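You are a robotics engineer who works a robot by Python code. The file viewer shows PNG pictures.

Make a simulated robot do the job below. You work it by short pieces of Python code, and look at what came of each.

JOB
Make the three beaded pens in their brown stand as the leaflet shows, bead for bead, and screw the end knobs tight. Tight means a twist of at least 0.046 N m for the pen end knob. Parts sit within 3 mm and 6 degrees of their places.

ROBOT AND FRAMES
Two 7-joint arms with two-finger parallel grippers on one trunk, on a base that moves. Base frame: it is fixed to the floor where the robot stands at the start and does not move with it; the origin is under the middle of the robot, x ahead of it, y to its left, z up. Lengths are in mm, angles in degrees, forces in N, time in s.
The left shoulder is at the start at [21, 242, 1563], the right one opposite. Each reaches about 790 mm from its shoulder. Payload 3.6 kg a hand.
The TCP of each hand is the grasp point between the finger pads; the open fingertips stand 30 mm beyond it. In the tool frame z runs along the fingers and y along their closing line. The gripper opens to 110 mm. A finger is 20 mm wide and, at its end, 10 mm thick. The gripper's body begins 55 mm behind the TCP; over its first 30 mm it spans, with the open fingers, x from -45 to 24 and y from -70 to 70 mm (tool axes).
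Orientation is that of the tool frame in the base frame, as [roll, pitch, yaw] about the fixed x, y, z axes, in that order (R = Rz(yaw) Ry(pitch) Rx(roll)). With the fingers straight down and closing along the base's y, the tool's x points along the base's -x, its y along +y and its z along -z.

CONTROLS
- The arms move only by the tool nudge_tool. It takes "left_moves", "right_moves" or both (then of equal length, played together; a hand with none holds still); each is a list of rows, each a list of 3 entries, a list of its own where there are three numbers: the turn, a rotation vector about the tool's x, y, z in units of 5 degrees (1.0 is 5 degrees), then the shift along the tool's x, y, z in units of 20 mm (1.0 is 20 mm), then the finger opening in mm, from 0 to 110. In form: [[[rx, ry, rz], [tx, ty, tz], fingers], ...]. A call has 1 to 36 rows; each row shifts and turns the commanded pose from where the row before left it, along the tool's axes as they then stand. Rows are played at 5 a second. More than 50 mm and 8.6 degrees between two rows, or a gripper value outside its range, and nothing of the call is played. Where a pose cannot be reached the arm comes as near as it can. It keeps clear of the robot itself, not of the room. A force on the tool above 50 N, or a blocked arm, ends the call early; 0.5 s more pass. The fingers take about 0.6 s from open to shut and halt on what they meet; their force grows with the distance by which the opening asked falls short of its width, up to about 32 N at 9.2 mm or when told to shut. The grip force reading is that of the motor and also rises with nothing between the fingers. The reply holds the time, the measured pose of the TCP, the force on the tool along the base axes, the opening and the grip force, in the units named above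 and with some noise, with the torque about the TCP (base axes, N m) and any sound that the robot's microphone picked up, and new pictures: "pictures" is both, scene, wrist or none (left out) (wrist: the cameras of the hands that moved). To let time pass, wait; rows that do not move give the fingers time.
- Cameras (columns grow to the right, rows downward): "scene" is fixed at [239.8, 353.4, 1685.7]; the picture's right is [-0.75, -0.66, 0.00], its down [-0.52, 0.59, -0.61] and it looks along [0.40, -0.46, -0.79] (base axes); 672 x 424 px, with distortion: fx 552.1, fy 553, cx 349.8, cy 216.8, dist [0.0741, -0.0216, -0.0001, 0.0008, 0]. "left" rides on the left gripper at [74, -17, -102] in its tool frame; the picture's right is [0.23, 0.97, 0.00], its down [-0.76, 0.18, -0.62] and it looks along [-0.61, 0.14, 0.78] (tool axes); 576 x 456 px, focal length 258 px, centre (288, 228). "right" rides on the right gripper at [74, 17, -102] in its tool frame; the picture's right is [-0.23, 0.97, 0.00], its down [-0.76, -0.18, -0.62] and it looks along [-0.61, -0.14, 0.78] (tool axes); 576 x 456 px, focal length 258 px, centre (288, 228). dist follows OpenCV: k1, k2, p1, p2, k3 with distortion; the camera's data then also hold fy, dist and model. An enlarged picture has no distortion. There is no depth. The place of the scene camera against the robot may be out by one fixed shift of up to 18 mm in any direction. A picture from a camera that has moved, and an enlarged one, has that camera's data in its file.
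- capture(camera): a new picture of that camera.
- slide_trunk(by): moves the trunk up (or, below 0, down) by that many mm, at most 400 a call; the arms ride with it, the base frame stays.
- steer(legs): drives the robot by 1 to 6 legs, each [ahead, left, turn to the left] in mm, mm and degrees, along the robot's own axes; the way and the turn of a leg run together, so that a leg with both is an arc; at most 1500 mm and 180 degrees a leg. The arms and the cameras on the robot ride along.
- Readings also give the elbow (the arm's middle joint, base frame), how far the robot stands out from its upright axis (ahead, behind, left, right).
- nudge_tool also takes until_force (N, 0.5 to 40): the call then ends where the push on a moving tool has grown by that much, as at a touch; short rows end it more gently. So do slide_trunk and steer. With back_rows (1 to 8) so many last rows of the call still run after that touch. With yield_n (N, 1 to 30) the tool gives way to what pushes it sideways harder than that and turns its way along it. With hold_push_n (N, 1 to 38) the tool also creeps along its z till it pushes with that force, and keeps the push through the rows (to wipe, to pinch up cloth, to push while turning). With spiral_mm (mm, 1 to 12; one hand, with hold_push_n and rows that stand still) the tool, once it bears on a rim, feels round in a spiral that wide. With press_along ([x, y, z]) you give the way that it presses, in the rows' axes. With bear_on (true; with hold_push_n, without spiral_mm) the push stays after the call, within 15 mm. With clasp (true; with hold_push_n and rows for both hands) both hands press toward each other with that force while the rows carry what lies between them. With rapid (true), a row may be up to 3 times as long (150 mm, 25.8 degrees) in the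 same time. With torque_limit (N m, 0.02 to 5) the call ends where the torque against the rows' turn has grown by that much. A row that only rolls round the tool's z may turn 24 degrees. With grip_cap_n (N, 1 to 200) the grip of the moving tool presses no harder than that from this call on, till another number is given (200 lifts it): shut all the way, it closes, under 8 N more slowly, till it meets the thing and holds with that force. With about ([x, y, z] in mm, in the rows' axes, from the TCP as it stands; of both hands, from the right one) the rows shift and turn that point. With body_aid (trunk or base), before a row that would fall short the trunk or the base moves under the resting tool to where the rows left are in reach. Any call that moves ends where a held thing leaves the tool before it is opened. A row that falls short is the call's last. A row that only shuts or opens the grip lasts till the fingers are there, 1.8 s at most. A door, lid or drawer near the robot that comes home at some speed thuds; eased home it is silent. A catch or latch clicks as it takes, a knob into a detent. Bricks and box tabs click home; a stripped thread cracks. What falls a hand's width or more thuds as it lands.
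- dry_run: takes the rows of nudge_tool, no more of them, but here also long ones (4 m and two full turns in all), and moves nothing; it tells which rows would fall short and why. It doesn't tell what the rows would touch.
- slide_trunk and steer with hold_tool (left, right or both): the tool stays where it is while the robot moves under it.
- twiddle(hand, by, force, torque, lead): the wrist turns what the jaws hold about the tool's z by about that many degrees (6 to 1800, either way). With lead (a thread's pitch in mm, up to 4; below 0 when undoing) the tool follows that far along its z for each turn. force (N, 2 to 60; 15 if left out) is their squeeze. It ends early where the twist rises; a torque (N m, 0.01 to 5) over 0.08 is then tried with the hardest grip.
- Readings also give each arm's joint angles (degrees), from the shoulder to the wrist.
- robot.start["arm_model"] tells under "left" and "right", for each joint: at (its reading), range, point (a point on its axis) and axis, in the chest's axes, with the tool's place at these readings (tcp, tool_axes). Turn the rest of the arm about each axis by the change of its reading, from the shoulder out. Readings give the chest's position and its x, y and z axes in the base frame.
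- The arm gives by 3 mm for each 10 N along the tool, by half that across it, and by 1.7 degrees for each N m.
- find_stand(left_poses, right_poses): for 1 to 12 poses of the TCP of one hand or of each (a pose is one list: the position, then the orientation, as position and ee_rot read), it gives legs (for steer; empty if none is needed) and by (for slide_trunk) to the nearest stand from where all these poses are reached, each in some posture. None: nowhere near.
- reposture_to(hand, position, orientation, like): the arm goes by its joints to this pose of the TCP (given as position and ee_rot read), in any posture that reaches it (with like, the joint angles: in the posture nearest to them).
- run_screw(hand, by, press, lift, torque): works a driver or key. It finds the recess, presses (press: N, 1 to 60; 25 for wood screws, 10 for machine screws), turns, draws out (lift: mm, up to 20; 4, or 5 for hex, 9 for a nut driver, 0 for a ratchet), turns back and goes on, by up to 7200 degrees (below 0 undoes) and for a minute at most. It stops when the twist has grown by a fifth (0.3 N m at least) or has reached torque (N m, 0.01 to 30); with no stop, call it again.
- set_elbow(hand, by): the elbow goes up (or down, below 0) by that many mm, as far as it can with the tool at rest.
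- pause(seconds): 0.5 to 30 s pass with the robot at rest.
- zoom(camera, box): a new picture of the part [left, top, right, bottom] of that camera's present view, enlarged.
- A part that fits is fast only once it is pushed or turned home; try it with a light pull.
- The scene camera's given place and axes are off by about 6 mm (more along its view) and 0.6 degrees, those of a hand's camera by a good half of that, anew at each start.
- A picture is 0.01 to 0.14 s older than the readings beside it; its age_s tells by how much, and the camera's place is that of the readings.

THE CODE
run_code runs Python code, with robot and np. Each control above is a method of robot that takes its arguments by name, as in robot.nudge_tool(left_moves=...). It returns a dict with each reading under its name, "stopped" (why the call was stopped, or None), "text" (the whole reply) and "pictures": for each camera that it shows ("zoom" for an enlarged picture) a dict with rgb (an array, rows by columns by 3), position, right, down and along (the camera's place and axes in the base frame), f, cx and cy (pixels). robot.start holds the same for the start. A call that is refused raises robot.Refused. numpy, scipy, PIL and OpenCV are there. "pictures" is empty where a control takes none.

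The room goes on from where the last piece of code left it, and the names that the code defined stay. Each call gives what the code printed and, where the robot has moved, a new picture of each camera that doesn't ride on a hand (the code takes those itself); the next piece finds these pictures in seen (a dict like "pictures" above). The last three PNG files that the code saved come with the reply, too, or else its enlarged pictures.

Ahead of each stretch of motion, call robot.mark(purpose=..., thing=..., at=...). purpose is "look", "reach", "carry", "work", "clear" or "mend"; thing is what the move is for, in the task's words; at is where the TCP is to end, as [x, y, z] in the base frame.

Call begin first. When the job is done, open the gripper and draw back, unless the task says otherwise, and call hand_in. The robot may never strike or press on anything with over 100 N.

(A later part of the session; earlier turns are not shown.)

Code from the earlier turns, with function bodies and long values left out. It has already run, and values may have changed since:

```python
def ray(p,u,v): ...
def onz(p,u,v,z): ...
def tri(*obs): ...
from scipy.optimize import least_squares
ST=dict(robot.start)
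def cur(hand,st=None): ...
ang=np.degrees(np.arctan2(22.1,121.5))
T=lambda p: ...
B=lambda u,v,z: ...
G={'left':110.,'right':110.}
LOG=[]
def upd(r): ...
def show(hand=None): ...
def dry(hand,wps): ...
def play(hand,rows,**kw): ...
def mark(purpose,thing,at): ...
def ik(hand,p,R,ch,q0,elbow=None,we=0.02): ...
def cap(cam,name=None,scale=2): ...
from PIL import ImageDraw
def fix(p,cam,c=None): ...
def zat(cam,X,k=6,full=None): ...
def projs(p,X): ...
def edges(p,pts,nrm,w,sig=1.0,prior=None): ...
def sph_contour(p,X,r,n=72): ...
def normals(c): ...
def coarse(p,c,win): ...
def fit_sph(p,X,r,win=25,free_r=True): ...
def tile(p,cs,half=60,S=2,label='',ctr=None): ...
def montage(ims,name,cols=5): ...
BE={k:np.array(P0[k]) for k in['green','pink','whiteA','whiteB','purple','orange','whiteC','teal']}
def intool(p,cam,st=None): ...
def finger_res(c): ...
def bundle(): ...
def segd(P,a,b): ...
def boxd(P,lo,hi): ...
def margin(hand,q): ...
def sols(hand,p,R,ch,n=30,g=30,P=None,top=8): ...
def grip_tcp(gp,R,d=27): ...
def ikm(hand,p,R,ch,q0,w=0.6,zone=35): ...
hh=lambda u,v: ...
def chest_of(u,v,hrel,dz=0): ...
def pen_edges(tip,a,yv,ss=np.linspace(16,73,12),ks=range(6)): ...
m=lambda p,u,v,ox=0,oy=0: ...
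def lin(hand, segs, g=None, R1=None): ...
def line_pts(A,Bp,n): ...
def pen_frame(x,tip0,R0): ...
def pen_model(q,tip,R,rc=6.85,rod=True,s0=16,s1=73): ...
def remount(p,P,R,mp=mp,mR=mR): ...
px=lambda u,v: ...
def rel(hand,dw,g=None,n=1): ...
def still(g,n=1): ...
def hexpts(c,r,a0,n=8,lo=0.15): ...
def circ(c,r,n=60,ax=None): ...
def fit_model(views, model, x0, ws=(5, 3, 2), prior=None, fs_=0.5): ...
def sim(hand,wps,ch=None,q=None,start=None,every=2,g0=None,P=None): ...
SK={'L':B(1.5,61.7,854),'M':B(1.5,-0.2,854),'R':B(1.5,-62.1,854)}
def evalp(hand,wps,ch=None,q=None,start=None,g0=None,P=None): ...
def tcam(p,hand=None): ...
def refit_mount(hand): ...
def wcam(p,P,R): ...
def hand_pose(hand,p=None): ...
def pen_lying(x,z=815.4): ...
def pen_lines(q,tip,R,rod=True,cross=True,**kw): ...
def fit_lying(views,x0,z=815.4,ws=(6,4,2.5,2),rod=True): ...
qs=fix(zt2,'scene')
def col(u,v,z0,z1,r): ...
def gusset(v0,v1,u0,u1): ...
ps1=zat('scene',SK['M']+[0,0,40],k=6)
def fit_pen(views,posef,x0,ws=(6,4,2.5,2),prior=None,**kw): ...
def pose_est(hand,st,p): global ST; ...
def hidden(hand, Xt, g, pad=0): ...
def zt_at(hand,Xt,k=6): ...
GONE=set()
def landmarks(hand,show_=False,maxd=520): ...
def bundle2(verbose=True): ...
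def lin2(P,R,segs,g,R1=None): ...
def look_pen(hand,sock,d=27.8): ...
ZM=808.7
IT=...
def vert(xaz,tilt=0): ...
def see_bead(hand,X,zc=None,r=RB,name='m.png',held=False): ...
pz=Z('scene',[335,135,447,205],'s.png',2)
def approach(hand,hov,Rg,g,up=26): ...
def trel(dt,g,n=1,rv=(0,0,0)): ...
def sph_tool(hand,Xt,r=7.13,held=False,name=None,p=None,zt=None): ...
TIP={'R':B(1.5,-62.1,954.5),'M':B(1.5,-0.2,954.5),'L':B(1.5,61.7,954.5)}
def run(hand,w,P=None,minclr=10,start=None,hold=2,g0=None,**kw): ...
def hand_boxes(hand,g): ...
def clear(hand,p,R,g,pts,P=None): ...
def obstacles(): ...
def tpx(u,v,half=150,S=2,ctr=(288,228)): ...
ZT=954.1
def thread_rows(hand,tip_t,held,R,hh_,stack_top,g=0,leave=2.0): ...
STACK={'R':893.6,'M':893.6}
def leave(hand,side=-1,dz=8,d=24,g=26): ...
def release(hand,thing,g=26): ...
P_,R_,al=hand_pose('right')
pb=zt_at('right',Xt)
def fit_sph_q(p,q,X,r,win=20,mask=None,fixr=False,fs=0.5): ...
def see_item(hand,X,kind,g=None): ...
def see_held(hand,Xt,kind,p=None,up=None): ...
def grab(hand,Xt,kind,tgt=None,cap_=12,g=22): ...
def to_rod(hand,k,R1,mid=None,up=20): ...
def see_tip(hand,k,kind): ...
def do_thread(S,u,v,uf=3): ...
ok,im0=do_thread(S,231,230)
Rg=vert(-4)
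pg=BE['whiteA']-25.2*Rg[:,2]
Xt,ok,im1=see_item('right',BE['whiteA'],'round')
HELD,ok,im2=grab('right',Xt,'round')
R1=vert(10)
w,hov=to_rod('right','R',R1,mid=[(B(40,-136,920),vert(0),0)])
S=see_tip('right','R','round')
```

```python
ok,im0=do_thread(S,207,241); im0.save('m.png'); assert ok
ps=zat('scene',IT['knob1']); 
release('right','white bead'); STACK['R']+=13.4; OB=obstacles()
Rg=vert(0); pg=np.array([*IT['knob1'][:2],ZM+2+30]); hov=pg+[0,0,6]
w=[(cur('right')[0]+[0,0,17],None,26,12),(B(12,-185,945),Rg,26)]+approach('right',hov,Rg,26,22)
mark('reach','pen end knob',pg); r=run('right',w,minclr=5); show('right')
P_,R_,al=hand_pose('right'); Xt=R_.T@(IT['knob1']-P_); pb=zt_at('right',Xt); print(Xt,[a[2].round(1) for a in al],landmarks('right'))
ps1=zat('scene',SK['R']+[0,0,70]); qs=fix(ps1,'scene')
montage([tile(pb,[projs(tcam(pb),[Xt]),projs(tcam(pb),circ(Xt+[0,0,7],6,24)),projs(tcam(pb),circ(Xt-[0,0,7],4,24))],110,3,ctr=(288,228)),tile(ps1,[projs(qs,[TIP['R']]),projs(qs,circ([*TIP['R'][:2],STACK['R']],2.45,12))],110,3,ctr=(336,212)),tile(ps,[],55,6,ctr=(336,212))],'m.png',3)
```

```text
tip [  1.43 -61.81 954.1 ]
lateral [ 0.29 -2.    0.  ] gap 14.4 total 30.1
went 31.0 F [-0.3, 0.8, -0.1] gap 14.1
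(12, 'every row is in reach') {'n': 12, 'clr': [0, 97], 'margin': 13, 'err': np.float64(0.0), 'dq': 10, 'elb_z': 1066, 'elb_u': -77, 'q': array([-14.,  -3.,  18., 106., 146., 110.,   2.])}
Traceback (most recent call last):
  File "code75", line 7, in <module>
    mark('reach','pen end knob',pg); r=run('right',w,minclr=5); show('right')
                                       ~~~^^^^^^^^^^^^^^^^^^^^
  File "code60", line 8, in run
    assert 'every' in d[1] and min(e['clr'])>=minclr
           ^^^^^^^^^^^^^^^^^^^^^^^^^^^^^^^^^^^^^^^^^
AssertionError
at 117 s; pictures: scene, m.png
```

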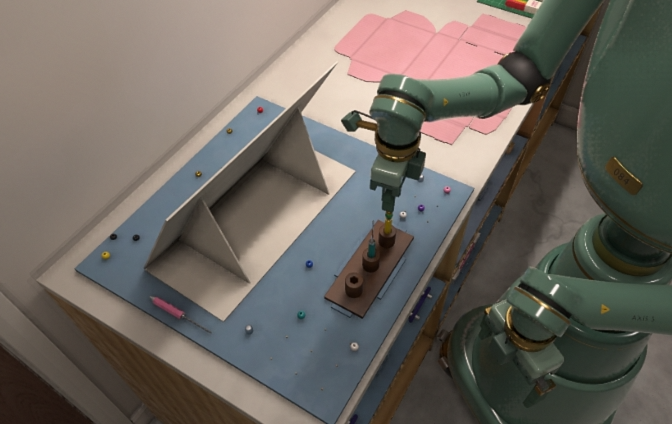

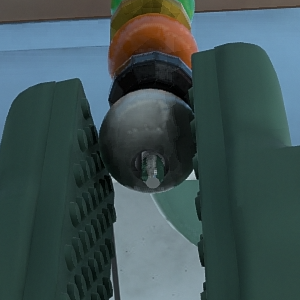

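```python
P_=cur('right')[0]
w=[(P_+[0,0,27],None,26,14),(B(4,-105,997),None,26),(B(13,-200,935),Rg,26)]+approach('right',hov,Rg,26,22)
r=run('right',w,minclr=5); show('right')
P_,R_,al=hand_pose('right'); Xt=R_.T@(IT['knob1']-P_); pb=zt_at('right',Xt); print(Xt,[a[2].round(1) for a in al],landmarks('right'))
ps1=zat('scene',SK['R']+[0,0,70]); qs=fix(ps1,'scene')
montage([tile(pb,[projs(tcam(pb),[Xt]),projs(tcam(pb),circ(Xt+[0,0,7],6,24)),projs(tcam(pb),circ(Xt-[0,0,7],4,24))],110,3,ctr=(288,228)),tile(ps1,[projs(qs,[TIP['R']]),projs(qs,circ([*TIP['R'][:2],STACK['R']],2.45,12))],110,3,ctr=(336,212)),tile(ps,[],55,6,ctr=(336,212))],'m.png',3)
```

```text
(13, 'every row is in reach') {'n': 13, 'clr': [5, 97], 'margin': 11, 'err': np.float64(0.0), 'dq': 9, 'elb_z': 1066, 'elb_u': -47, 'q': array([-14.,  -3.,  18., 106., 146., 110.,   3.])}
right T [  17.57 -240.93  845.4 ] z [0.002, -0.003, -1.0] x [1.0, 0.005, 0.002] gap 26.0 gf 0.1 F [0.8, 0.2, -0.5] M [-0.03, 0.0, 0.0] 
   q [-13.5, -3.6, 18.1, 105.3, 146.1, 109.0, 2.0] elbow T [-212.43 -412.95 1066.5 ]
   stopped: None | clock 119.8
[-1.01 -0.94 29.52] [np.float64(845.4), np.float64(844.9), np.float64(845.4)] 0
at 120 s; pictures: scene, m.png
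```

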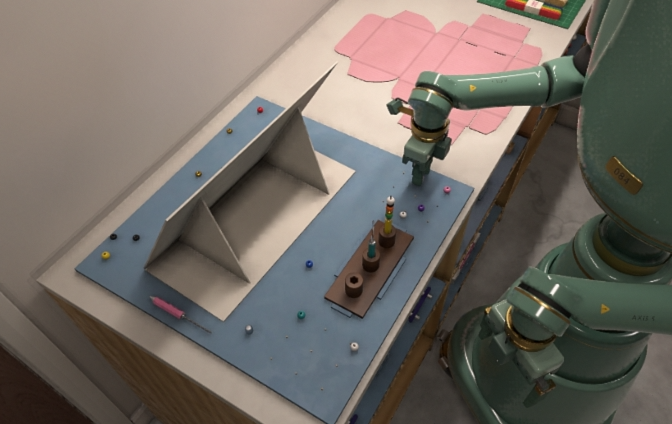

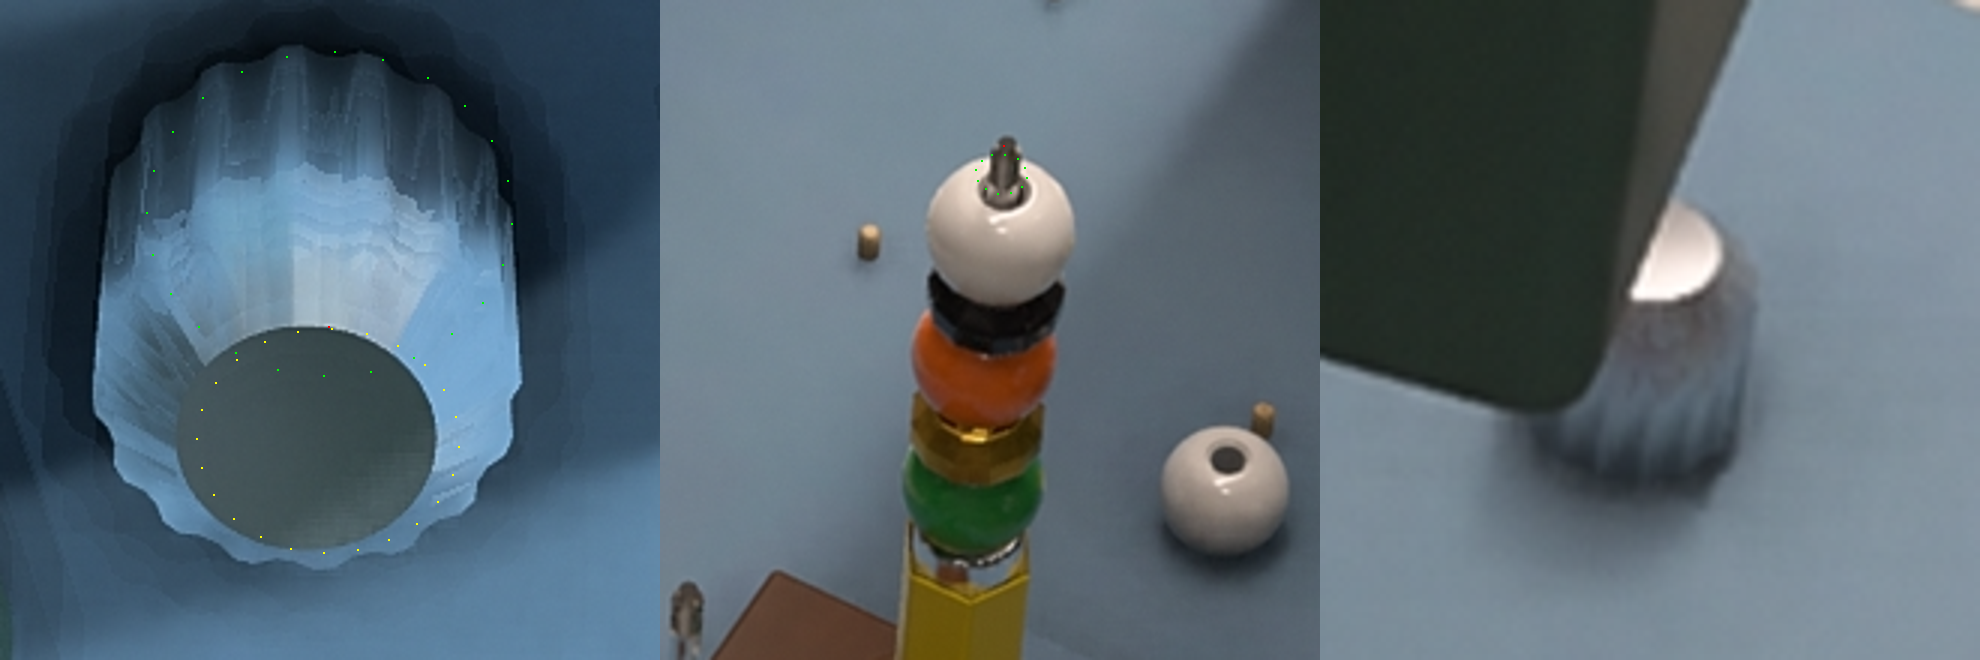

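```python
def fit_disc(p,q,X,r,ax=None,win=30,free=True,mask=None):
    X=np.array(X,float); L=np.linalg.norm(X-q['position']); uv=projs(q,X)[0]+(coarse(p,projs(q,circ(X,r,60,ax)),win) if win else 0); x=np.r_[uv,r]
    def con(x): o,d=ray(q,x[0],x[1]); return projs(q,circ(o+d*L,x[2] if free else r,72,ax))
    for w in(4,2.5,2):
        c=con(x); n=normals(c); e,g=edges(p,c,n,w); wt=np.clip(g/np.median(g),0,1)
        s=least_squares(lambda x:((con(x)-e)*n).sum(1)*wt,x,loss='cauchy',f_scale=0.5); x=s.x
    return x,con(x),float(np.mean(np.abs(((con(x)-e)*n).sum(1))<0.8))
q=wcam(pb,P_,R_); X=np.array([*IT['knob1'][:2],ZM+14]); x,c,ok=fit_disc(pb,q,X,3.95); print(x,ok)
qz=fix(pz,'scene'); xs,cs_,oks=fit_disc(pz,qz,X,3.95,win=8); print(xs,oks)
Xk,e=tri((q,*x[:2]),(qz,*xs[:2])); print(T(Xk),e,'height',Xk[2]-ZM)
Xw=onz(q,*x[:2],Xk[2]); print('tool',R_.T@(Xw-P_))
hull=lambda Xb,h: np.vstack([circ(Xb,6.5,40),circ(Xb+[0,0,h-3.5],6.5,40)])
montage([tile(pb,[c,projs(q,hull(np.array([Xw[0],Xw[1],ZM]),Xk[2]-ZM))],100,3,ctr=(288,228)),tile(pz,[cs_[::4],projs(qz,hull(np.array([Xw[0],Xw[1],ZM]),Xk[2]-ZM))[::2]],40,7,ctr=xs[:2]+[0,12])],'m.png',2)
```

```text
[279.58 264.19   3.98] 1.0
[515.14 246.04   4.01] 1.0
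[  16.42 -240.41  823.02] [0.1, 0.1] height 14.320495052495858
tool [-0.57 -1.52 22.2 ]
at 120 s; pictures: m.png
```

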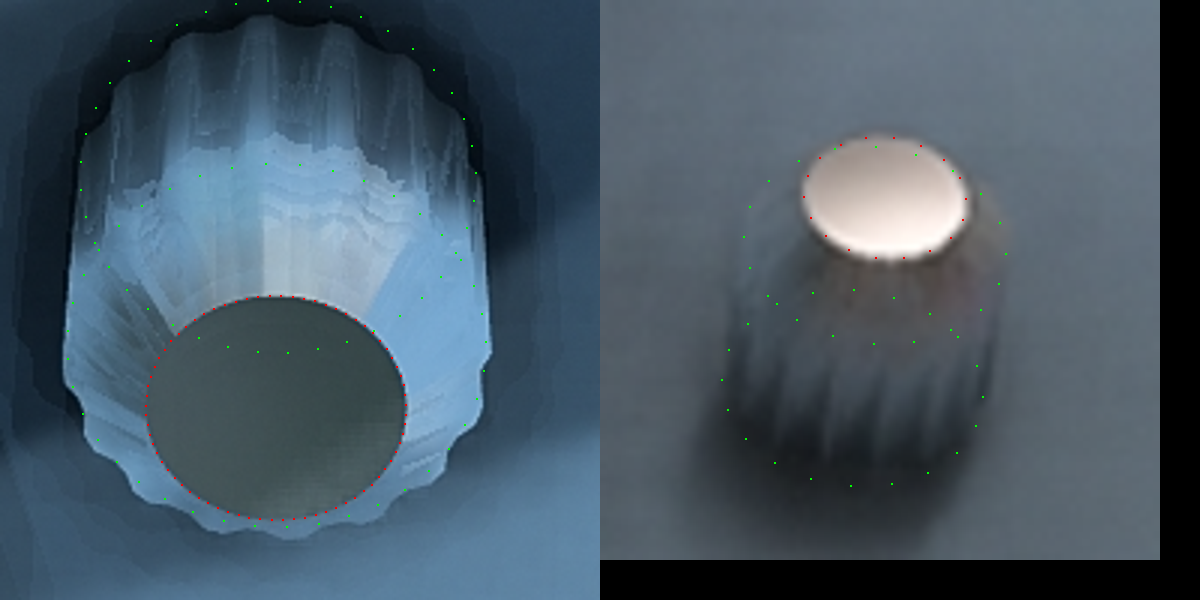

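```python
KH=13.5; ZK=823.0
def see_knob(hand,X):
    P,R,al=hand_pose(hand); X=np.array([X[0],X[1],ZK]); p=zt_at(hand,R.T@(X-P)); q=wcam(p,P,R); x,c,ok=fit_disc(p,q,X,4.0)
    Xw=onz(q,*x[:2],ZK); Xt=R.T@(Xw-P); print('knob top',T(Xw),'tool',Xt,'r',x[2].round(3),'ok',ok,'z',[float(a[2].round(1)) for a in al])
    return Xt,ok,tile(p,[c],100,2,ctr=x[:2]-[0,30])
def held_knob(hand,Xt,p=None):
    p=p or zt_at(hand,np.array(Xt,float)); q=tcam(p); x,c,ok=fit_disc(p,q,Xt,4.0,win=12); Xz=onz(q,*x[:2],Xt[2])
    print('held top',Xz,'r',x[2].round(3),'ok',ok,'gap',ST[hand+'_finger_gap'],ST[hand+'_grip_force'])
    return Xz,ok,tile(p,[c[::2],projs(q,circ(Xz+[0,0,KH],6.5,30))],100,2,ctr=x[:2]-[0,30])
Xt=R_.T@(Xw-P_); r=play('right',trel(Xt-[0,0,18],22,2)+still(22,1)+still(0,3),grip_cap_n=12)
HK,ok,im2=held_knob('right',np.array([0,0,18.])); print(hand_pose('right')[0][2]-ZK)
HELD=HK+[0,0,KH]; R1=vert(80); STACK['R']=948.0; OB=obstacles()
w,hov=to_rod('right','R',R1,mid=[(B(12,-180,935),vert(38),0)],up=17); mark('carry','pen end knob',hov-[0,0,19]); r=run('right',w,minclr=8,g0=14); show('right')
def see_tip_k(hand,k):
    P,R,al=hand_pose(hand); Xt=R.T@(TIP[k]-P); p=zt_at(hand,(Xt+HK)/2); q=tcam(p)
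    hz,ok,im=held_knob(hand,HK,p=p); c=projs(q,[Xt])[0]; ctr=np.round(c)
    t=tile(p,[],40,6,ctr=ctr); d=ImageDraw.Draw(t)
    for i in range(0,481,60): d.line([i,0,i,8],fill='red'); d.line([0,i,8,i],fill='red')
    d.line([236,240,244,240],fill='red'); d.line([240,236,240,244],fill='red')
    print('tip expected in tool',Xt,'z',[float(a[2].round(1)) for a in al])
    return dict(P=P,R=R,p=p,ctr=ctr,held=hz+[0,0,KH],ims=[im,t],hand=hand,k=k)
S=see_tip_k('right','R'); montage(S['ims'],'m.png',2)
```

```text
held top [ 0.4  0.2 18. ] r 3.953 ok 1.0 gap 12.8 10.1
19.12780572177803
(16, 'every row is in reach') {'n': 16, 'clr': [18, 112], 'margin': 13, 'err': np.float64(0.0), 'dq': 6, 'elb_z': 1066, 'elb_u': -23, 'q': array([ 19.,  21., -25., 108., 147., 150., -55.])}
right T [   2.88  -62.93 1001.1 ] z [-0.003, 0.004, -1.0] x [0.179, 0.984, 0.003] gap 12.7 gf 10.3 F [-1.0, 0.3, -0.6] M [-0.02, -0.03, 0.0] 
   q [20.6, 23.6, -27.3, 108.0, 153.2, 146.0, -48.3] elbow T [ -10.08 -342.63 1106.  ]
   stopped: None | clock 125.7
held top [ 0.42  0.19 18.  ] r 3.948 ok 0.9444444444444444 gap 12.7 10.3
tip expected in tool [ 0.47 -1.23 47.06] z [1001.1, 1001.2, 1001.2]
at 126 s; pictures: scene, m.png
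```

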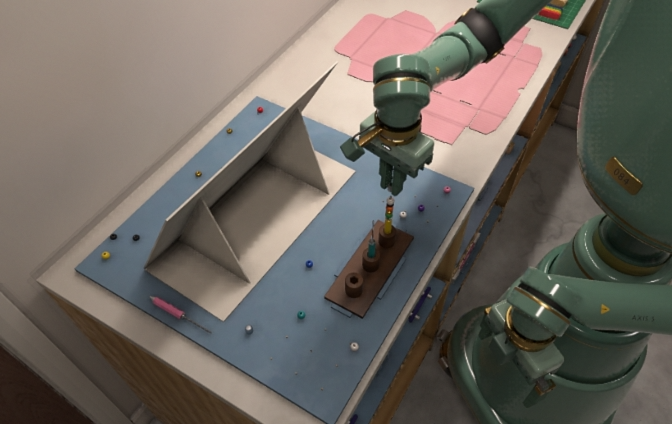

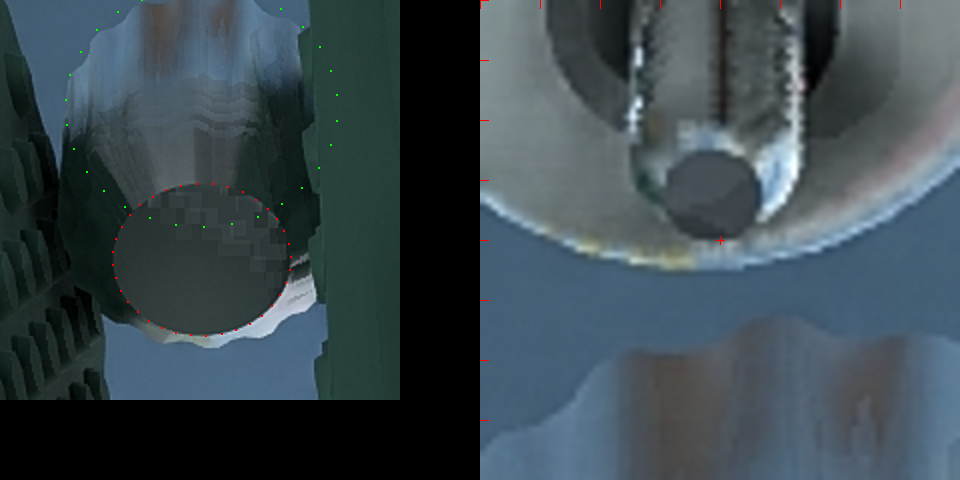

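```python
HK=np.array([-0.15,0.05,18.95]); ps=zat('scene',TIP['R']); qs=fix(ps,'scene'); q=wcam(S['p'],S['P'],S['R']); uv=tpx(233,195,40,6,S['ctr'])
Xw=onz(q,*uv,ZT); print(T(Xw),S['R'].T@(Xw-S['P']))
kb=S['P']+S['R']@(HK+[0,0,KH])
fing=np.vstack([line_pts(np.array([10,s*6.4,30.]),np.array([10,s*6.4,0.]),8) for s in(1,-1)])@S['R'].T+S['P']
tile(ps,[projs(qs,[onz(q,*uv,z) for z in(ZT-2,ZT,ZT+2)]),projs(qs,circ(kb,6.5,30)),projs(qs,fing)],60,7,ctr=(336,195)).save('m.png')
```

```text
[  1.63 -61.31 954.1 ] [ 1.31 -1.16 47.07]
at 126 s; pictures: m.png
```

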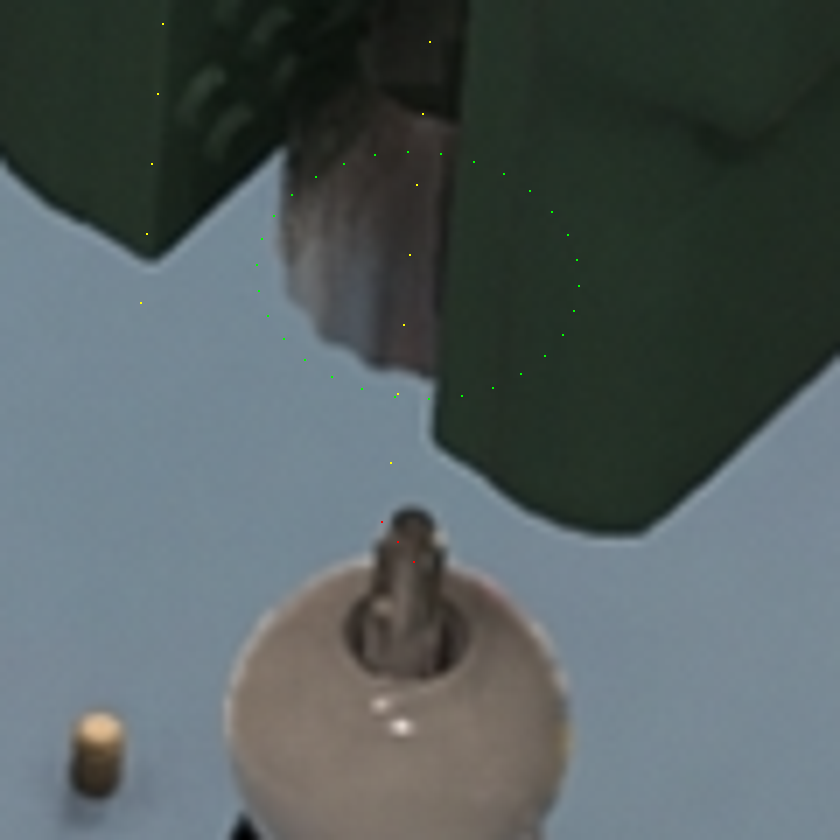

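```python
def set_knob(S,u,v,bot,deep=6.5):
    hand,k=S['hand'],S['k']; uv=tpx(u,v,40,6,S['ctr']); q=wcam(S['p'],S['P'],S['R']); Xw=onz(q,*uv,ZT); tip_t=S['R'].T@(Xw-S['P'])
    dn=S['R'].T@np.array([0,0,-1.]); gap=(tip_t-bot)@dn; lat=(tip_t-bot)-gap*dn; print('tip',T(Xw),'lateral',lat,'gap',gap)
    rows=trel(lat+6*dn,0,2)+trel((gap-7)*dn,0,3)+trel((deep+1)*dn,0,int((deep+1)/0.7))
    r=play(hand,rows,until_force=2.5); P,R,al=hand_pose(hand)
    print('depth on rod',round(S['P'][2]-P[2]-gap,2),[float(a[2].round(1)) for a in al],'F',ST[hand+'_force'])
    return r
r=set_knob(S,233,195,HK+[0,0,KH]); show('right')
pr=zt_at('right',HK+[0,0,10]); ps=zat('scene',TIP['R']); print(held_knob('right',HK,p=pr)[:2])
montage([tile(pr,[],150,2,ctr=(288,228)),tile(ps,[],60,5,ctr=(336,212))],'m.png',2)
```

```text
tip [  1.63 -61.31 954.1 ] lateral [ 1.52 -1.27  0.01] gap 14.60578994827921
STOP stopped in row 14 (right hand): the force on the tool changed by as much as was asked; the commanded pose now lies on the row's line, as far along as the tool got
depth on rod 2.21 [984.3, 984.0, 984.9] F [0.5, 0.2, 1.3]
right T [  2.1  -61.67 984.3 ] z [-0.003, 0.004, -1.0] x [0.179, 0.984, 0.003] gap 12.7 gf 10.2 F [0.5, 0.2, 1.3] M [0.02, 0.03, -0.02] 
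   q [18.4, 20.5, -24.9, 105.3, 151.1, 142.8, -49.8] elbow T [ -32.   -337.42 1098.5 ]
   stopped: stopped in row 14 (right hand): the force on the tool changed by as much as was asked; the commanded pose now lies on the row's line, as far along as the tool got | clock 129.0
held top [-0.12  0.07 18.95] r 3.997 ok 0.9722222222222222 gap 12.7 10.2
(array([-0.12,  0.07, 18.95]), 0.9722222222222222)
at 129 s; pictures: scene, m.png
```

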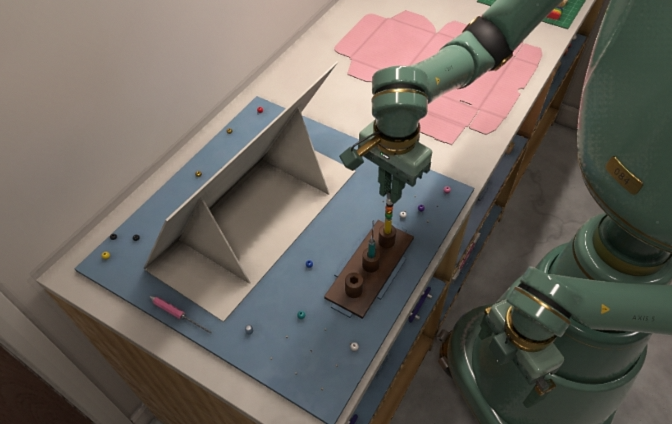

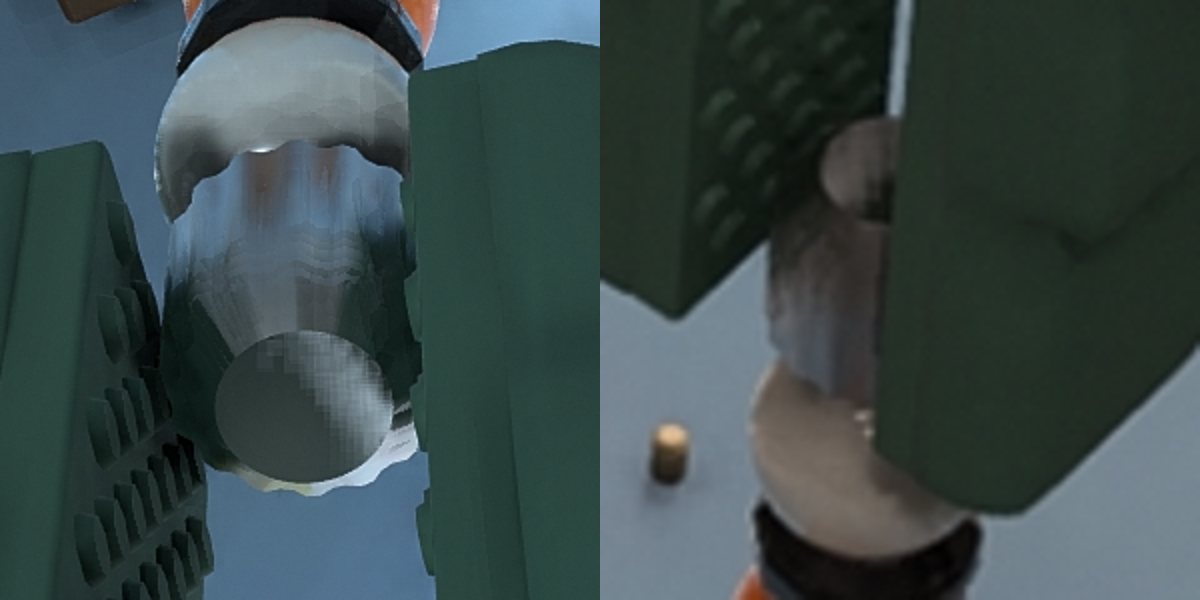

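```python
def knob_z(k,z0):
    # height of the knob's top disc from the hand camera, on the rod's axis
    pass
z_before=hand_pose('right')[0][2]
mark('work','pen end knob',cur('right')[0]-[0,0,4])
r=upd(robot.twiddle(hand='right',by=360,force=12,torque=0.07,lead=1.0)); print(r['text'][r['text'].find('right_position'):])
G['right']=ST['right_finger_gap']
P_,R_,al=hand_pose('right'); print(z_before,[a[2].round(1) for a in al])
pr=zt_at('right',HK+[0,0,10]); ps2=zat('scene',TIP['R']); print(held_knob('right',HK,p=pr)[:2])
montage([tile(pr,[],150,2,ctr=(288,228)),tile(ps2,[],60,5,ctr=(336,212))],'m.png',2)
```

```text
right_position: [576.4, -137.4, 982.5]
right_ee_rot: [179.9, 0.1, 31.0]
right_force: [-0.3, -0.7, -0.4]
right_mean force: [0.31, 0.11, 0.16]
right_wrist_torque: [-0.01, -0.02, 0.03]
right_finger_gap: 21.0
right_grip_force: 0.1
right_joint angles: [12.9, 2.9, -8.5, 104.8, 118.9, 155.0, -21.2]
right_elbow: [505.8, -400.3, 1074.7]
trunk travel left (down, up): [-490.0, 273.0]
robot x, y, heading: [221.7, -407.6, 65.9]
stands out: [463.0, 280.0, 303.0, 305.0]
chest position: [231.5, -397.5, 1376.6]
chest axes: [[0.4075, 0.9127, -0.0312], [-0.9131, 0.4077, 0.0001], [0.0129, 0.0285, 0.9995]]
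fingers rolled: 360.0
strokes: 4
984.3410759507208 [np.float64(982.5), np.float64(981.6), np.float64(981.8)]
held top [-0.97  0.21 18.95] r 4.018 ok 1.0 gap 21.0 0.1
(array([-0.97,  0.21, 18.95]), 1.0)
at 157 s; pictures: scene, m.png
```

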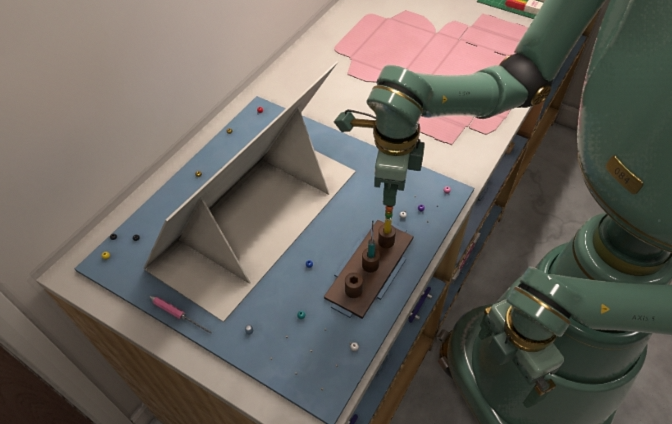

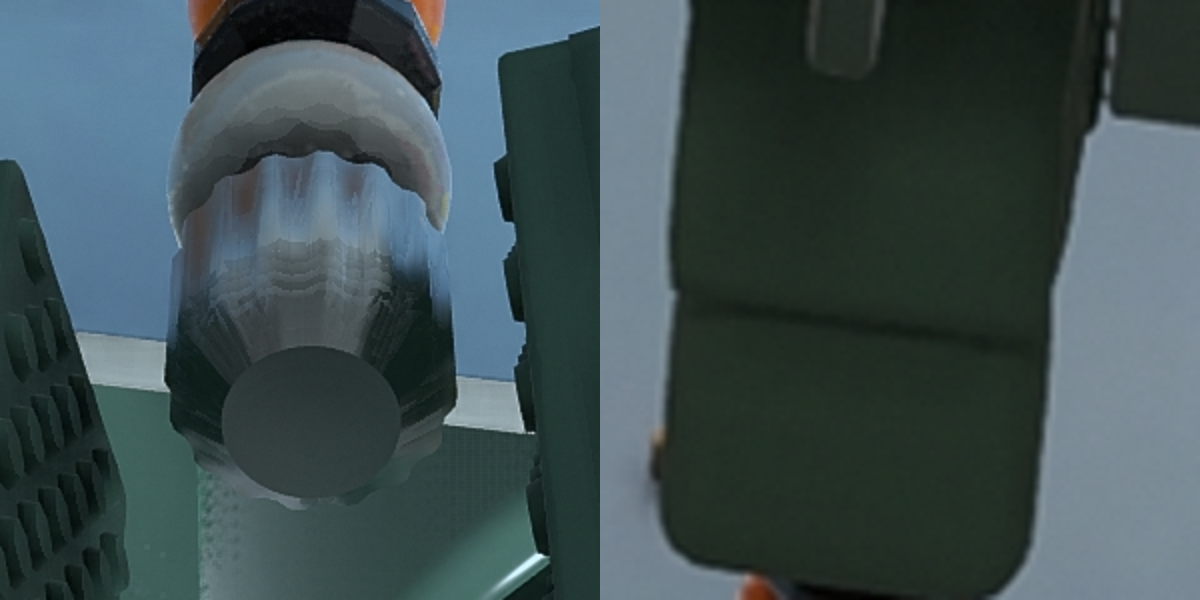

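```python
r=upd(robot.twiddle(hand='right',by=1620,force=12,torque=0.07,lead=0.9)); print(r['stopped']); print(r['text'][r['text'].find('right_position'):])
G['right']=ST['right_finger_gap']
P_,R_,al=hand_pose('right'); print([a[2].round(1) for a in al])
pr2=zt_at('right',HK+[0,0,10]); ps2=zat('scene',TIP['R']); print(held_knob('right',HK,p=pr2)[:2])
montage([tile(pr2,[],150,2,ctr=(288,228)),tile(ps2,[],60,5,ctr=(336,212))],'m.png',2)
```

```text
None
right_position: [574.7, -138.9, 979.8]
right_ee_rot: [-179.5, 0.8, 174.3]
right_force: [0.0, -0.3, 1.0]
right_mean force: [-0.12, -0.14, 0.21]
right_wrist_torque: [0.03, 0.01, 0.02]
right_finger_gap: 21.3
right_grip_force: 0.1
right_joint angles: [22.5, 27.1, -34.4, 104.3, 165.0, 133.5, -119.5]
right_elbow: [626.8, -419.0, 1119.4]
trunk travel left (down, up): [-491.0, 272.0]
robot x, y, heading: [221.7, -407.6, 65.9]
stands out: [449.0, 280.0, 303.0, 444.0]
chest position: [232.8, -396.7, 1377.5]
chest axes: [[0.4075, 0.9127, -0.0309], [-0.9131, 0.4077, 0.0001], [0.0127, 0.0282, 0.9995]]
fingers rolled: 696.0
strokes: 7
[np.float64(979.8), np.float64(978.2), np.float64(979.2)]
held top [-1.52 -0.96 18.95] r 4.077 ok 0.9444444444444444 gap 21.3 0.1
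(array([-1.52, -0.96, 18.95]), 0.9444444444444444)
at 224 s; pictures: scene, m.png
```

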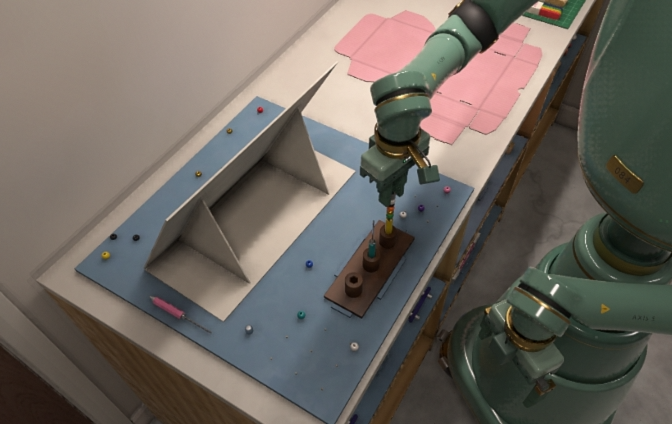

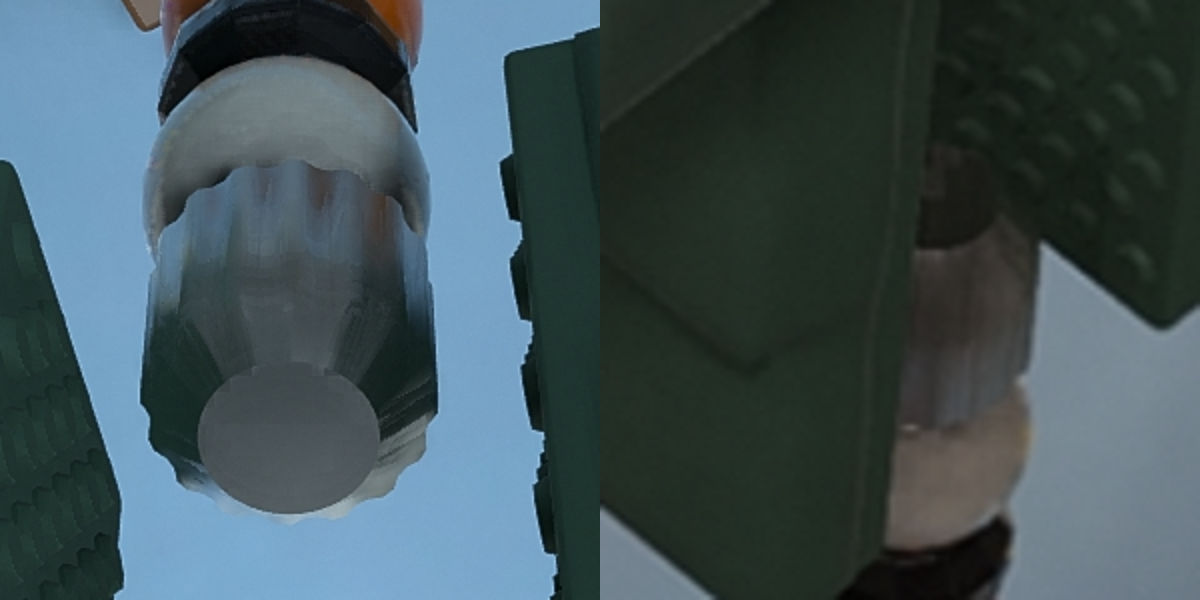

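```python
r=upd(robot.twiddle(hand='right',by=720,force=12,torque=0.07,lead=0.9)); print(r['stopped']); print(r['text'][r['text'].find('right_position'):])
G['right']=ST['right_finger_gap']
P_,R_,al=hand_pose('right'); print([a[2].round(1) for a in al])
pr3=zt_at('right',HK+[0,0,10]); ps3=zat('scene',TIP['R']); print(held_knob('right',HK,p=pr3)[:2])
montage([tile(pr3,[],150,2,ctr=(288,228)),tile(ps3,[],60,5,ctr=(336,212))],'m.png',2)
```

```text
the twist at the wrist rose to the torque asked for
right_position: [573.6, -138.8, 976.2]
right_ee_rot: [179.9, 1.1, 94.9]
right_force: [-0.3, -0.5, -0.7]
right_mean force: [0.0, -0.23, 0.02]
right_wrist_torque: [0.02, 0.0, 0.0]
right_finger_gap: 21.4
right_grip_force: 0.0
right_joint angles: [16.4, 16.4, -22.0, 103.8, 143.4, 145.6, -60.9]
right_elbow: [571.3, -414.6, 1091.4]
trunk travel left (down, up): [-491.0, 272.0]
robot x, y, heading: [221.7, -407.6, 65.9]
stands out: [485.0, 280.0, 303.0, 387.0]
chest position: [232.8, -396.6, 1377.4]
chest axes: [[0.4075, 0.9127, -0.0309], [-0.9131, 0.4077, 0.0001], [0.0127, 0.0282, 0.9995]]
fingers rolled: 408.0
strokes: 6
stopped: the twist at the wrist rose to the torque asked for
[np.float64(976.2), np.float64(975.5), np.float64(977.7)]
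held top [-1.63  0.05 18.95] r 3.912 ok 0.5972222222222222 gap 21.4 0.0
(array([-1.63,  0.05, 18.95]), 0.5972222222222222)
at 264 s; pictures: scene, m.png
```

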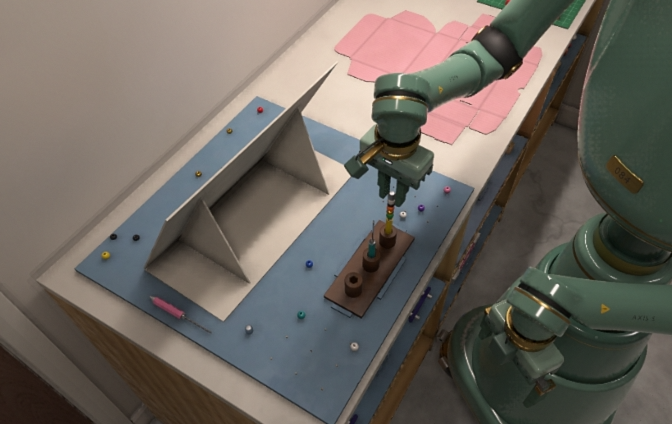

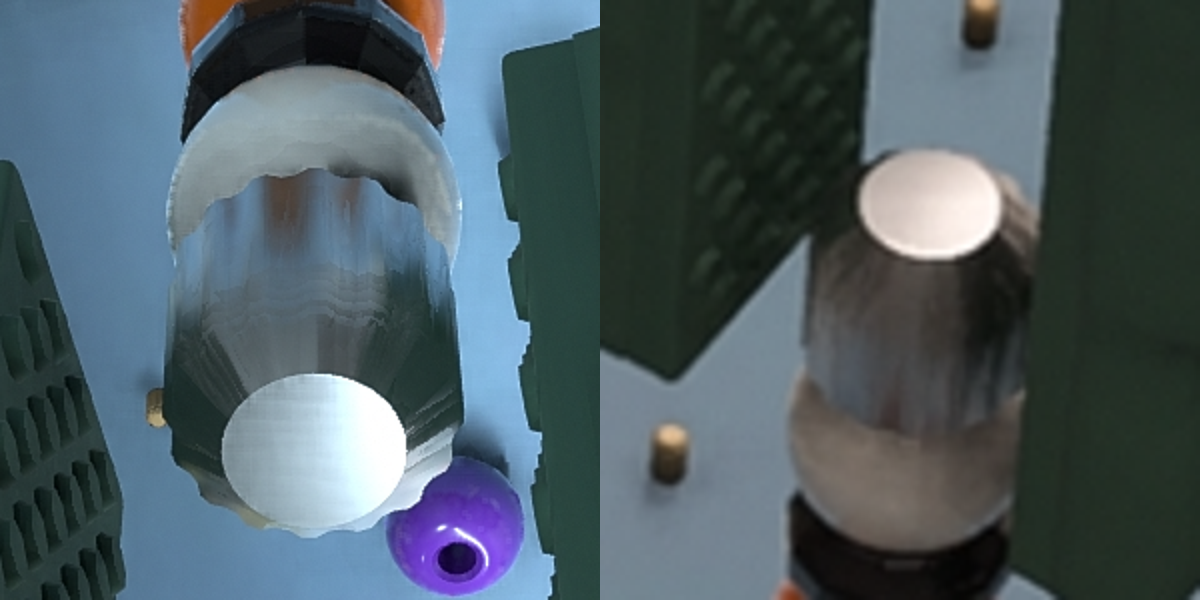

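```python
def torque(hand,n=8):
    v=[]
    for i in range(n):
        r=upd(robot.nudge_tool(**{hand+'_moves':still(G[hand],1)})); v.append(cur(hand)[1][:,2]@np.array(r[hand+'_wrist_torque']))
    return round(float(np.mean(v)),3),round(float(np.std(v)/np.sqrt(n-1)),3)
def xaz(hand): R=cur(hand)[1]; return np.degrees(np.arctan2(R[1,0],R[0,0]))-ang
r=play('right',trel([0.7,0.5,0],21,1)+still(0,3),grip_cap_n=12); a0=xaz('right'); pA=zt_at('right',np.array([0,0,22.]))
r=play('right',trel([0,0,0],0,24,rv=(0,0,18)),torque_limit=0.05); print('turned',a0-xaz('right'),torque('right',12),ST['right_force'])
pB=zt_at('right',np.array([0,0,22.]))
montage([tile(p,[],150,2,ctr=(288,228)) for p in(pA,pB)],'m.png',2)
```

```text
STOP stopped in row 7 (right hand): the torque grew by the amount asked; the commanded pose is now the measured one
turned 4.900000000000034 (-0.036, 0.008) [0.8, 0.4, -0.1]
at 273 s; pictures: scene, m.png
```

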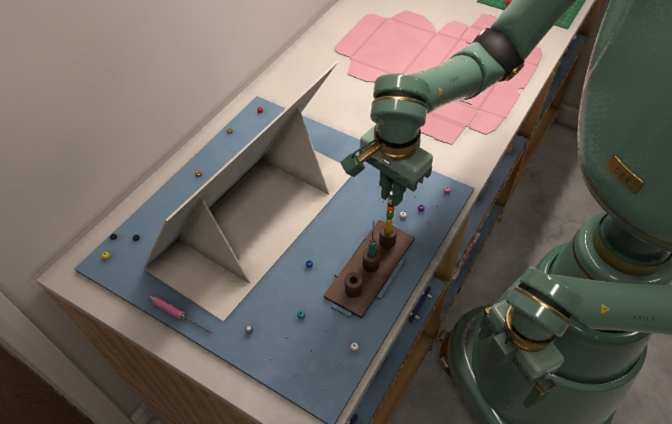

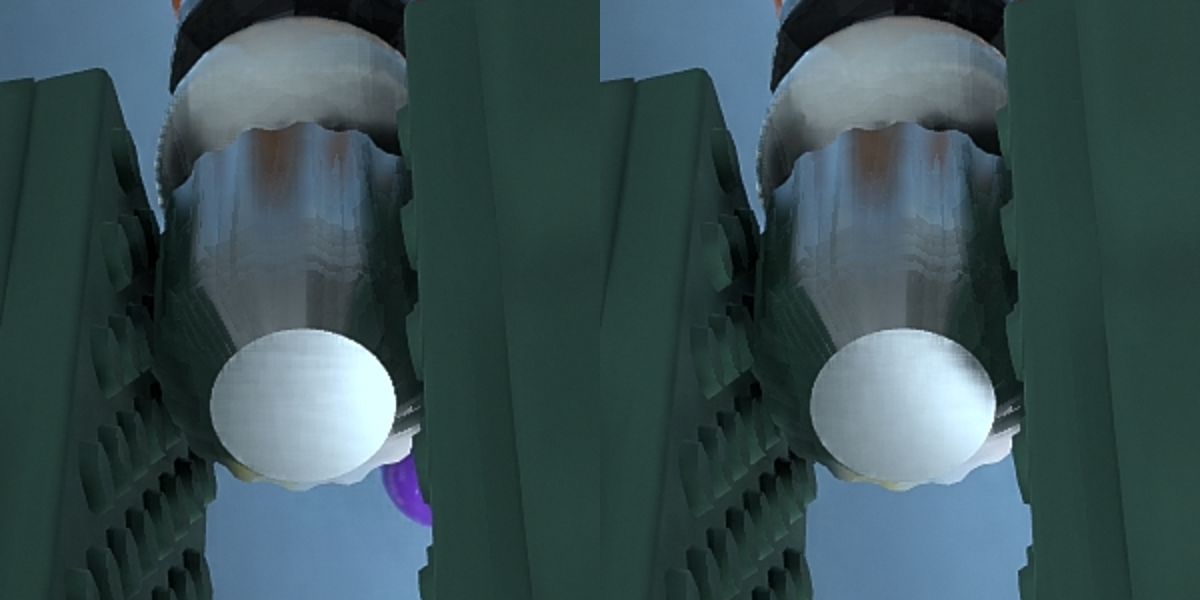

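```python
def creep(hand,step=0.7,nmax=24,goal=0.065,nw=6):
    v=[]
    for i in range(nmax):
        r=upd(robot.nudge_tool(**{hand+'_moves':trel([0,0,0],0,1,rv=(0,0,step))})); v.append(-cur(hand)[1][:,2]@np.array(r[hand+'_wrist_torque']))
        if len(v)>=nw and np.mean(v[-nw:])>goal: break
    print(np.round(v,2),'mean of last',np.mean(v[-nw:]).round(3)); return v
v=creep('right'); print('turned',a0-xaz('right'),torque('right',8))
pC=zt_at('right',np.array([0,0,22.]))
montage([tile(p,[],150,2,ctr=(288,228)) for p in(pB,pC)],'m.png',2)
```

```text
[0.06 0.05 0.08 0.09 0.09 0.07] mean of last 0.073
turned 9.0 (-0.077, 0.005)
at 278 s; pictures: scene, m.png
```

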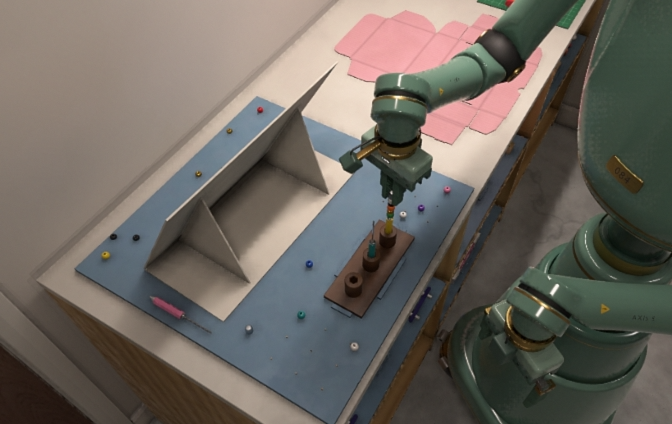

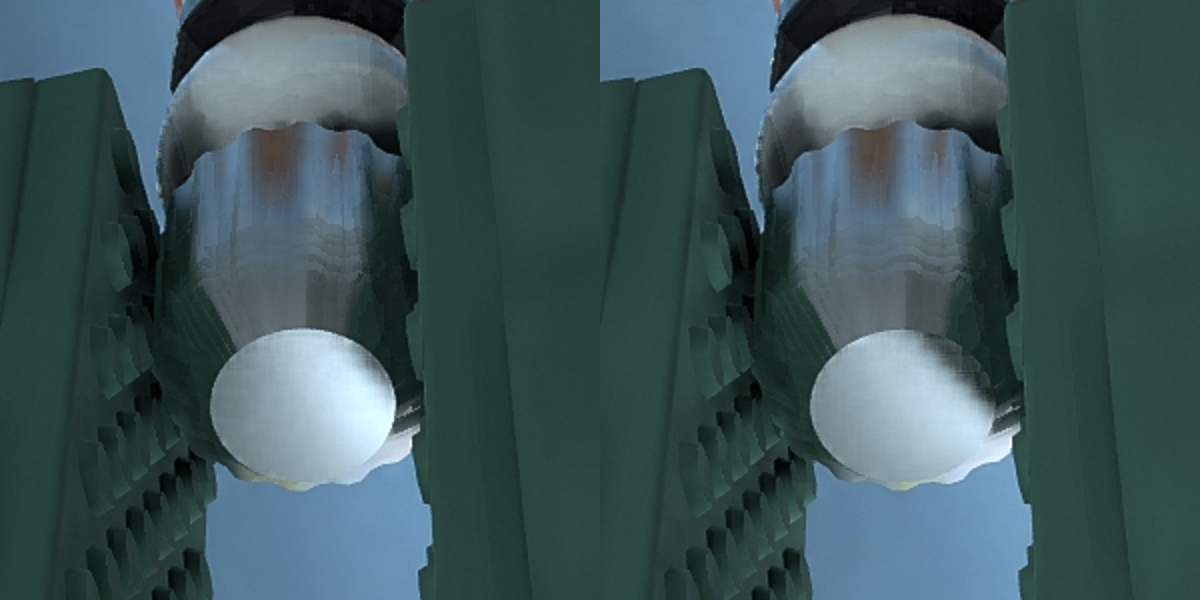

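```python
print({k for l in LOG for k in l}-set(robot.start))
release('right','pen end knob'); STACK['R']=962.; OB=obstacles()
Rg=vert(-70); pg=BE['whiteB']-25.2*Rg[:,2]; hov=pg+[0,0,5.5]; P_=cur('right')[0]
w=[(P_+[0,0,27],None,26,14),(B(8,-120,1000),vert(25),26),(B(6,-139,925),vert(-58),26)]+approach('right',hov,Rg,26,22)
mark('reach','white bead',pg); r=run('right',w,minclr=5); show('right')
Xt,ok,im1=see_item('right',BE['whiteB'],'round'); GONE.add('whiteB'); print(landmarks('right')); im1.save('m.png')
assert ok>0.7 and np.abs(Xt[:2]).max()<4
HELD,ok,im2=grab('right',Xt,'round'); print(hand_pose('right')[0][2]-815.3)
ps=zat('scene',SK['R']+[0,30,40],k=4)
montage([im1,im2,tile(ps,[projs(fix(ps,'scene'),np.vstack([circ(SK[k],15.5,24) for k in'LMR']))],200,1,ctr=(336,212))],'m.png',3)
```

```text
{'stopped in row 14 (right hand)', 'stopped in row 12 (right hand)', 'cut short', 'right_mean force', 'stopped in row 9 (right hand)', "right joints allow a turn about the tool's z of", 'fingers rolled', 'strokes', 'left_mean force', 'stopped in row 7 (right hand)'}
(26, "right hand would fall short: row 21 (row 21: the arm would meet the robot's body; short by 20.0 mm and 7.0 degrees; another posture of the arm reaches the last pose; with body_aid the robot looks for a place from which the rows are in reach)") {'n': 26, 'clr': [5, 21], 'margin': 12, 'err': np.float64(0.0), 'dq': 10, 'elb_z': 1064, 'elb_u': -22, 'q': array([ -2.,  -3.,   5.,  94., 142., 110.,  85.])}
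Traceback (most recent call last):
  File "code86", line 6, in <module>
    mark('reach','white bead',pg); r=run('right',w,minclr=5); show('right')
                                     ~~~^^^^^^^^^^^^^^^^^^^^
  File "code60", line 8, in run
    assert 'every' in d[1] and min(e['clr'])>=minclr
           ^^^^^^^^^^^^^^^^^^^^^^^^^^^^^^^^^^^^^^^^^
AssertionError
at 279 s; pictures: scene
```

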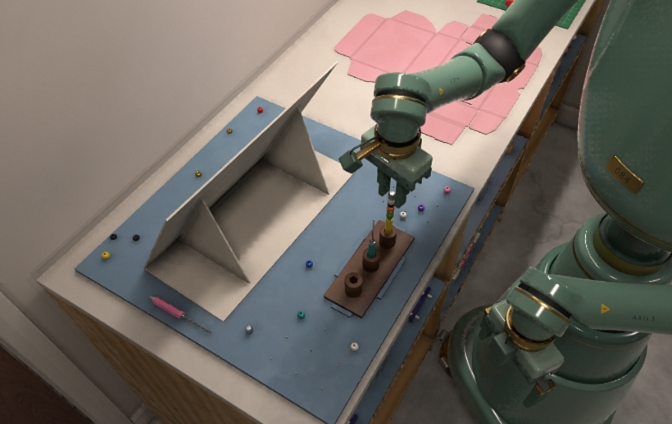

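```python
cands=[]
for v1,v2,a1,a2 in[((25,-115,1000),(25,-150,915),30,-55),((20,-115,1000),(30,-150,900),35,-45),((8,-120,1000),(6,-150,895),35,-55),((30,-105,1000),(40,-140,920),20,-62)]:
    w=[(P_+[0,0,27],None,26,14),(B(*v1),vert(a1),26),(B(*v2),vert(a2),26)]+approach('right',hov,Rg,26,22)
    d=dry('right',w); e=evalp('right',w,P=OB); print(d,e); cands.append((w,d,e))
```

```text
(26, "right hand would fall short: row 21 (row 21: the arm would meet the robot's body; short by 21.0 mm and 8.0 degrees; another posture of the arm reaches the last pose; with body_aid the robot looks for a place from which the rows are in reach)") {'n': 26, 'clr': [5, 21], 'margin': 12, 'err': np.float64(0.0), 'dq': 11, 'elb_z': 1064, 'elb_u': -21, 'q': array([ -2.,  -3.,   5.,  94., 142., 110.,  85.])}
(26, "right hand would fall short: row 21 (row 21: the arm would meet the robot's body; short by 6.0 mm and 4.0 degrees; another posture of the arm reaches the last pose; with body_aid the robot looks for a place from which the rows are in reach)") {'n': 26, 'clr': [5, 21], 'margin': 12, 'err': np.float64(0.0), 'dq': 10, 'elb_z': 1064, 'elb_u': -22, 'q': array([ -2.,  -3.,   5.,  94., 142., 110.,  85.])}
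(26, "right hand would fall short: row 21 (row 21: the arm would meet the robot's body; short by 13.0 mm and 8.0 degrees; another posture of the arm reaches the last pose; with body_aid the robot looks for a place from which the rows are in reach)") {'n': 26, 'clr': [5, 21], 'margin': 12, 'err': np.float64(0.0), 'dq': 9, 'elb_z': 1064, 'elb_u': -22, 'q': array([ -2.,  -3.,   5.,  94., 142., 110.,  85.])}
(26, "right hand would fall short: row 20 (row 20: the arm would meet the robot's body; short by 5.0 mm and 3.0 degrees; another posture of the arm reaches the last pose; with body_aid the robot looks for a place from which the rows are in reach)") {'n': 26, 'clr': [5, 21], 'margin': 12, 'err': np.float64(0.0), 'dq': 10, 'elb_z': 1064, 'elb_u': -21, 'q': array([ -2.,  -3.,   5.,  94., 142., 110.,  85.])}
at 279 s; pictures: scene
```

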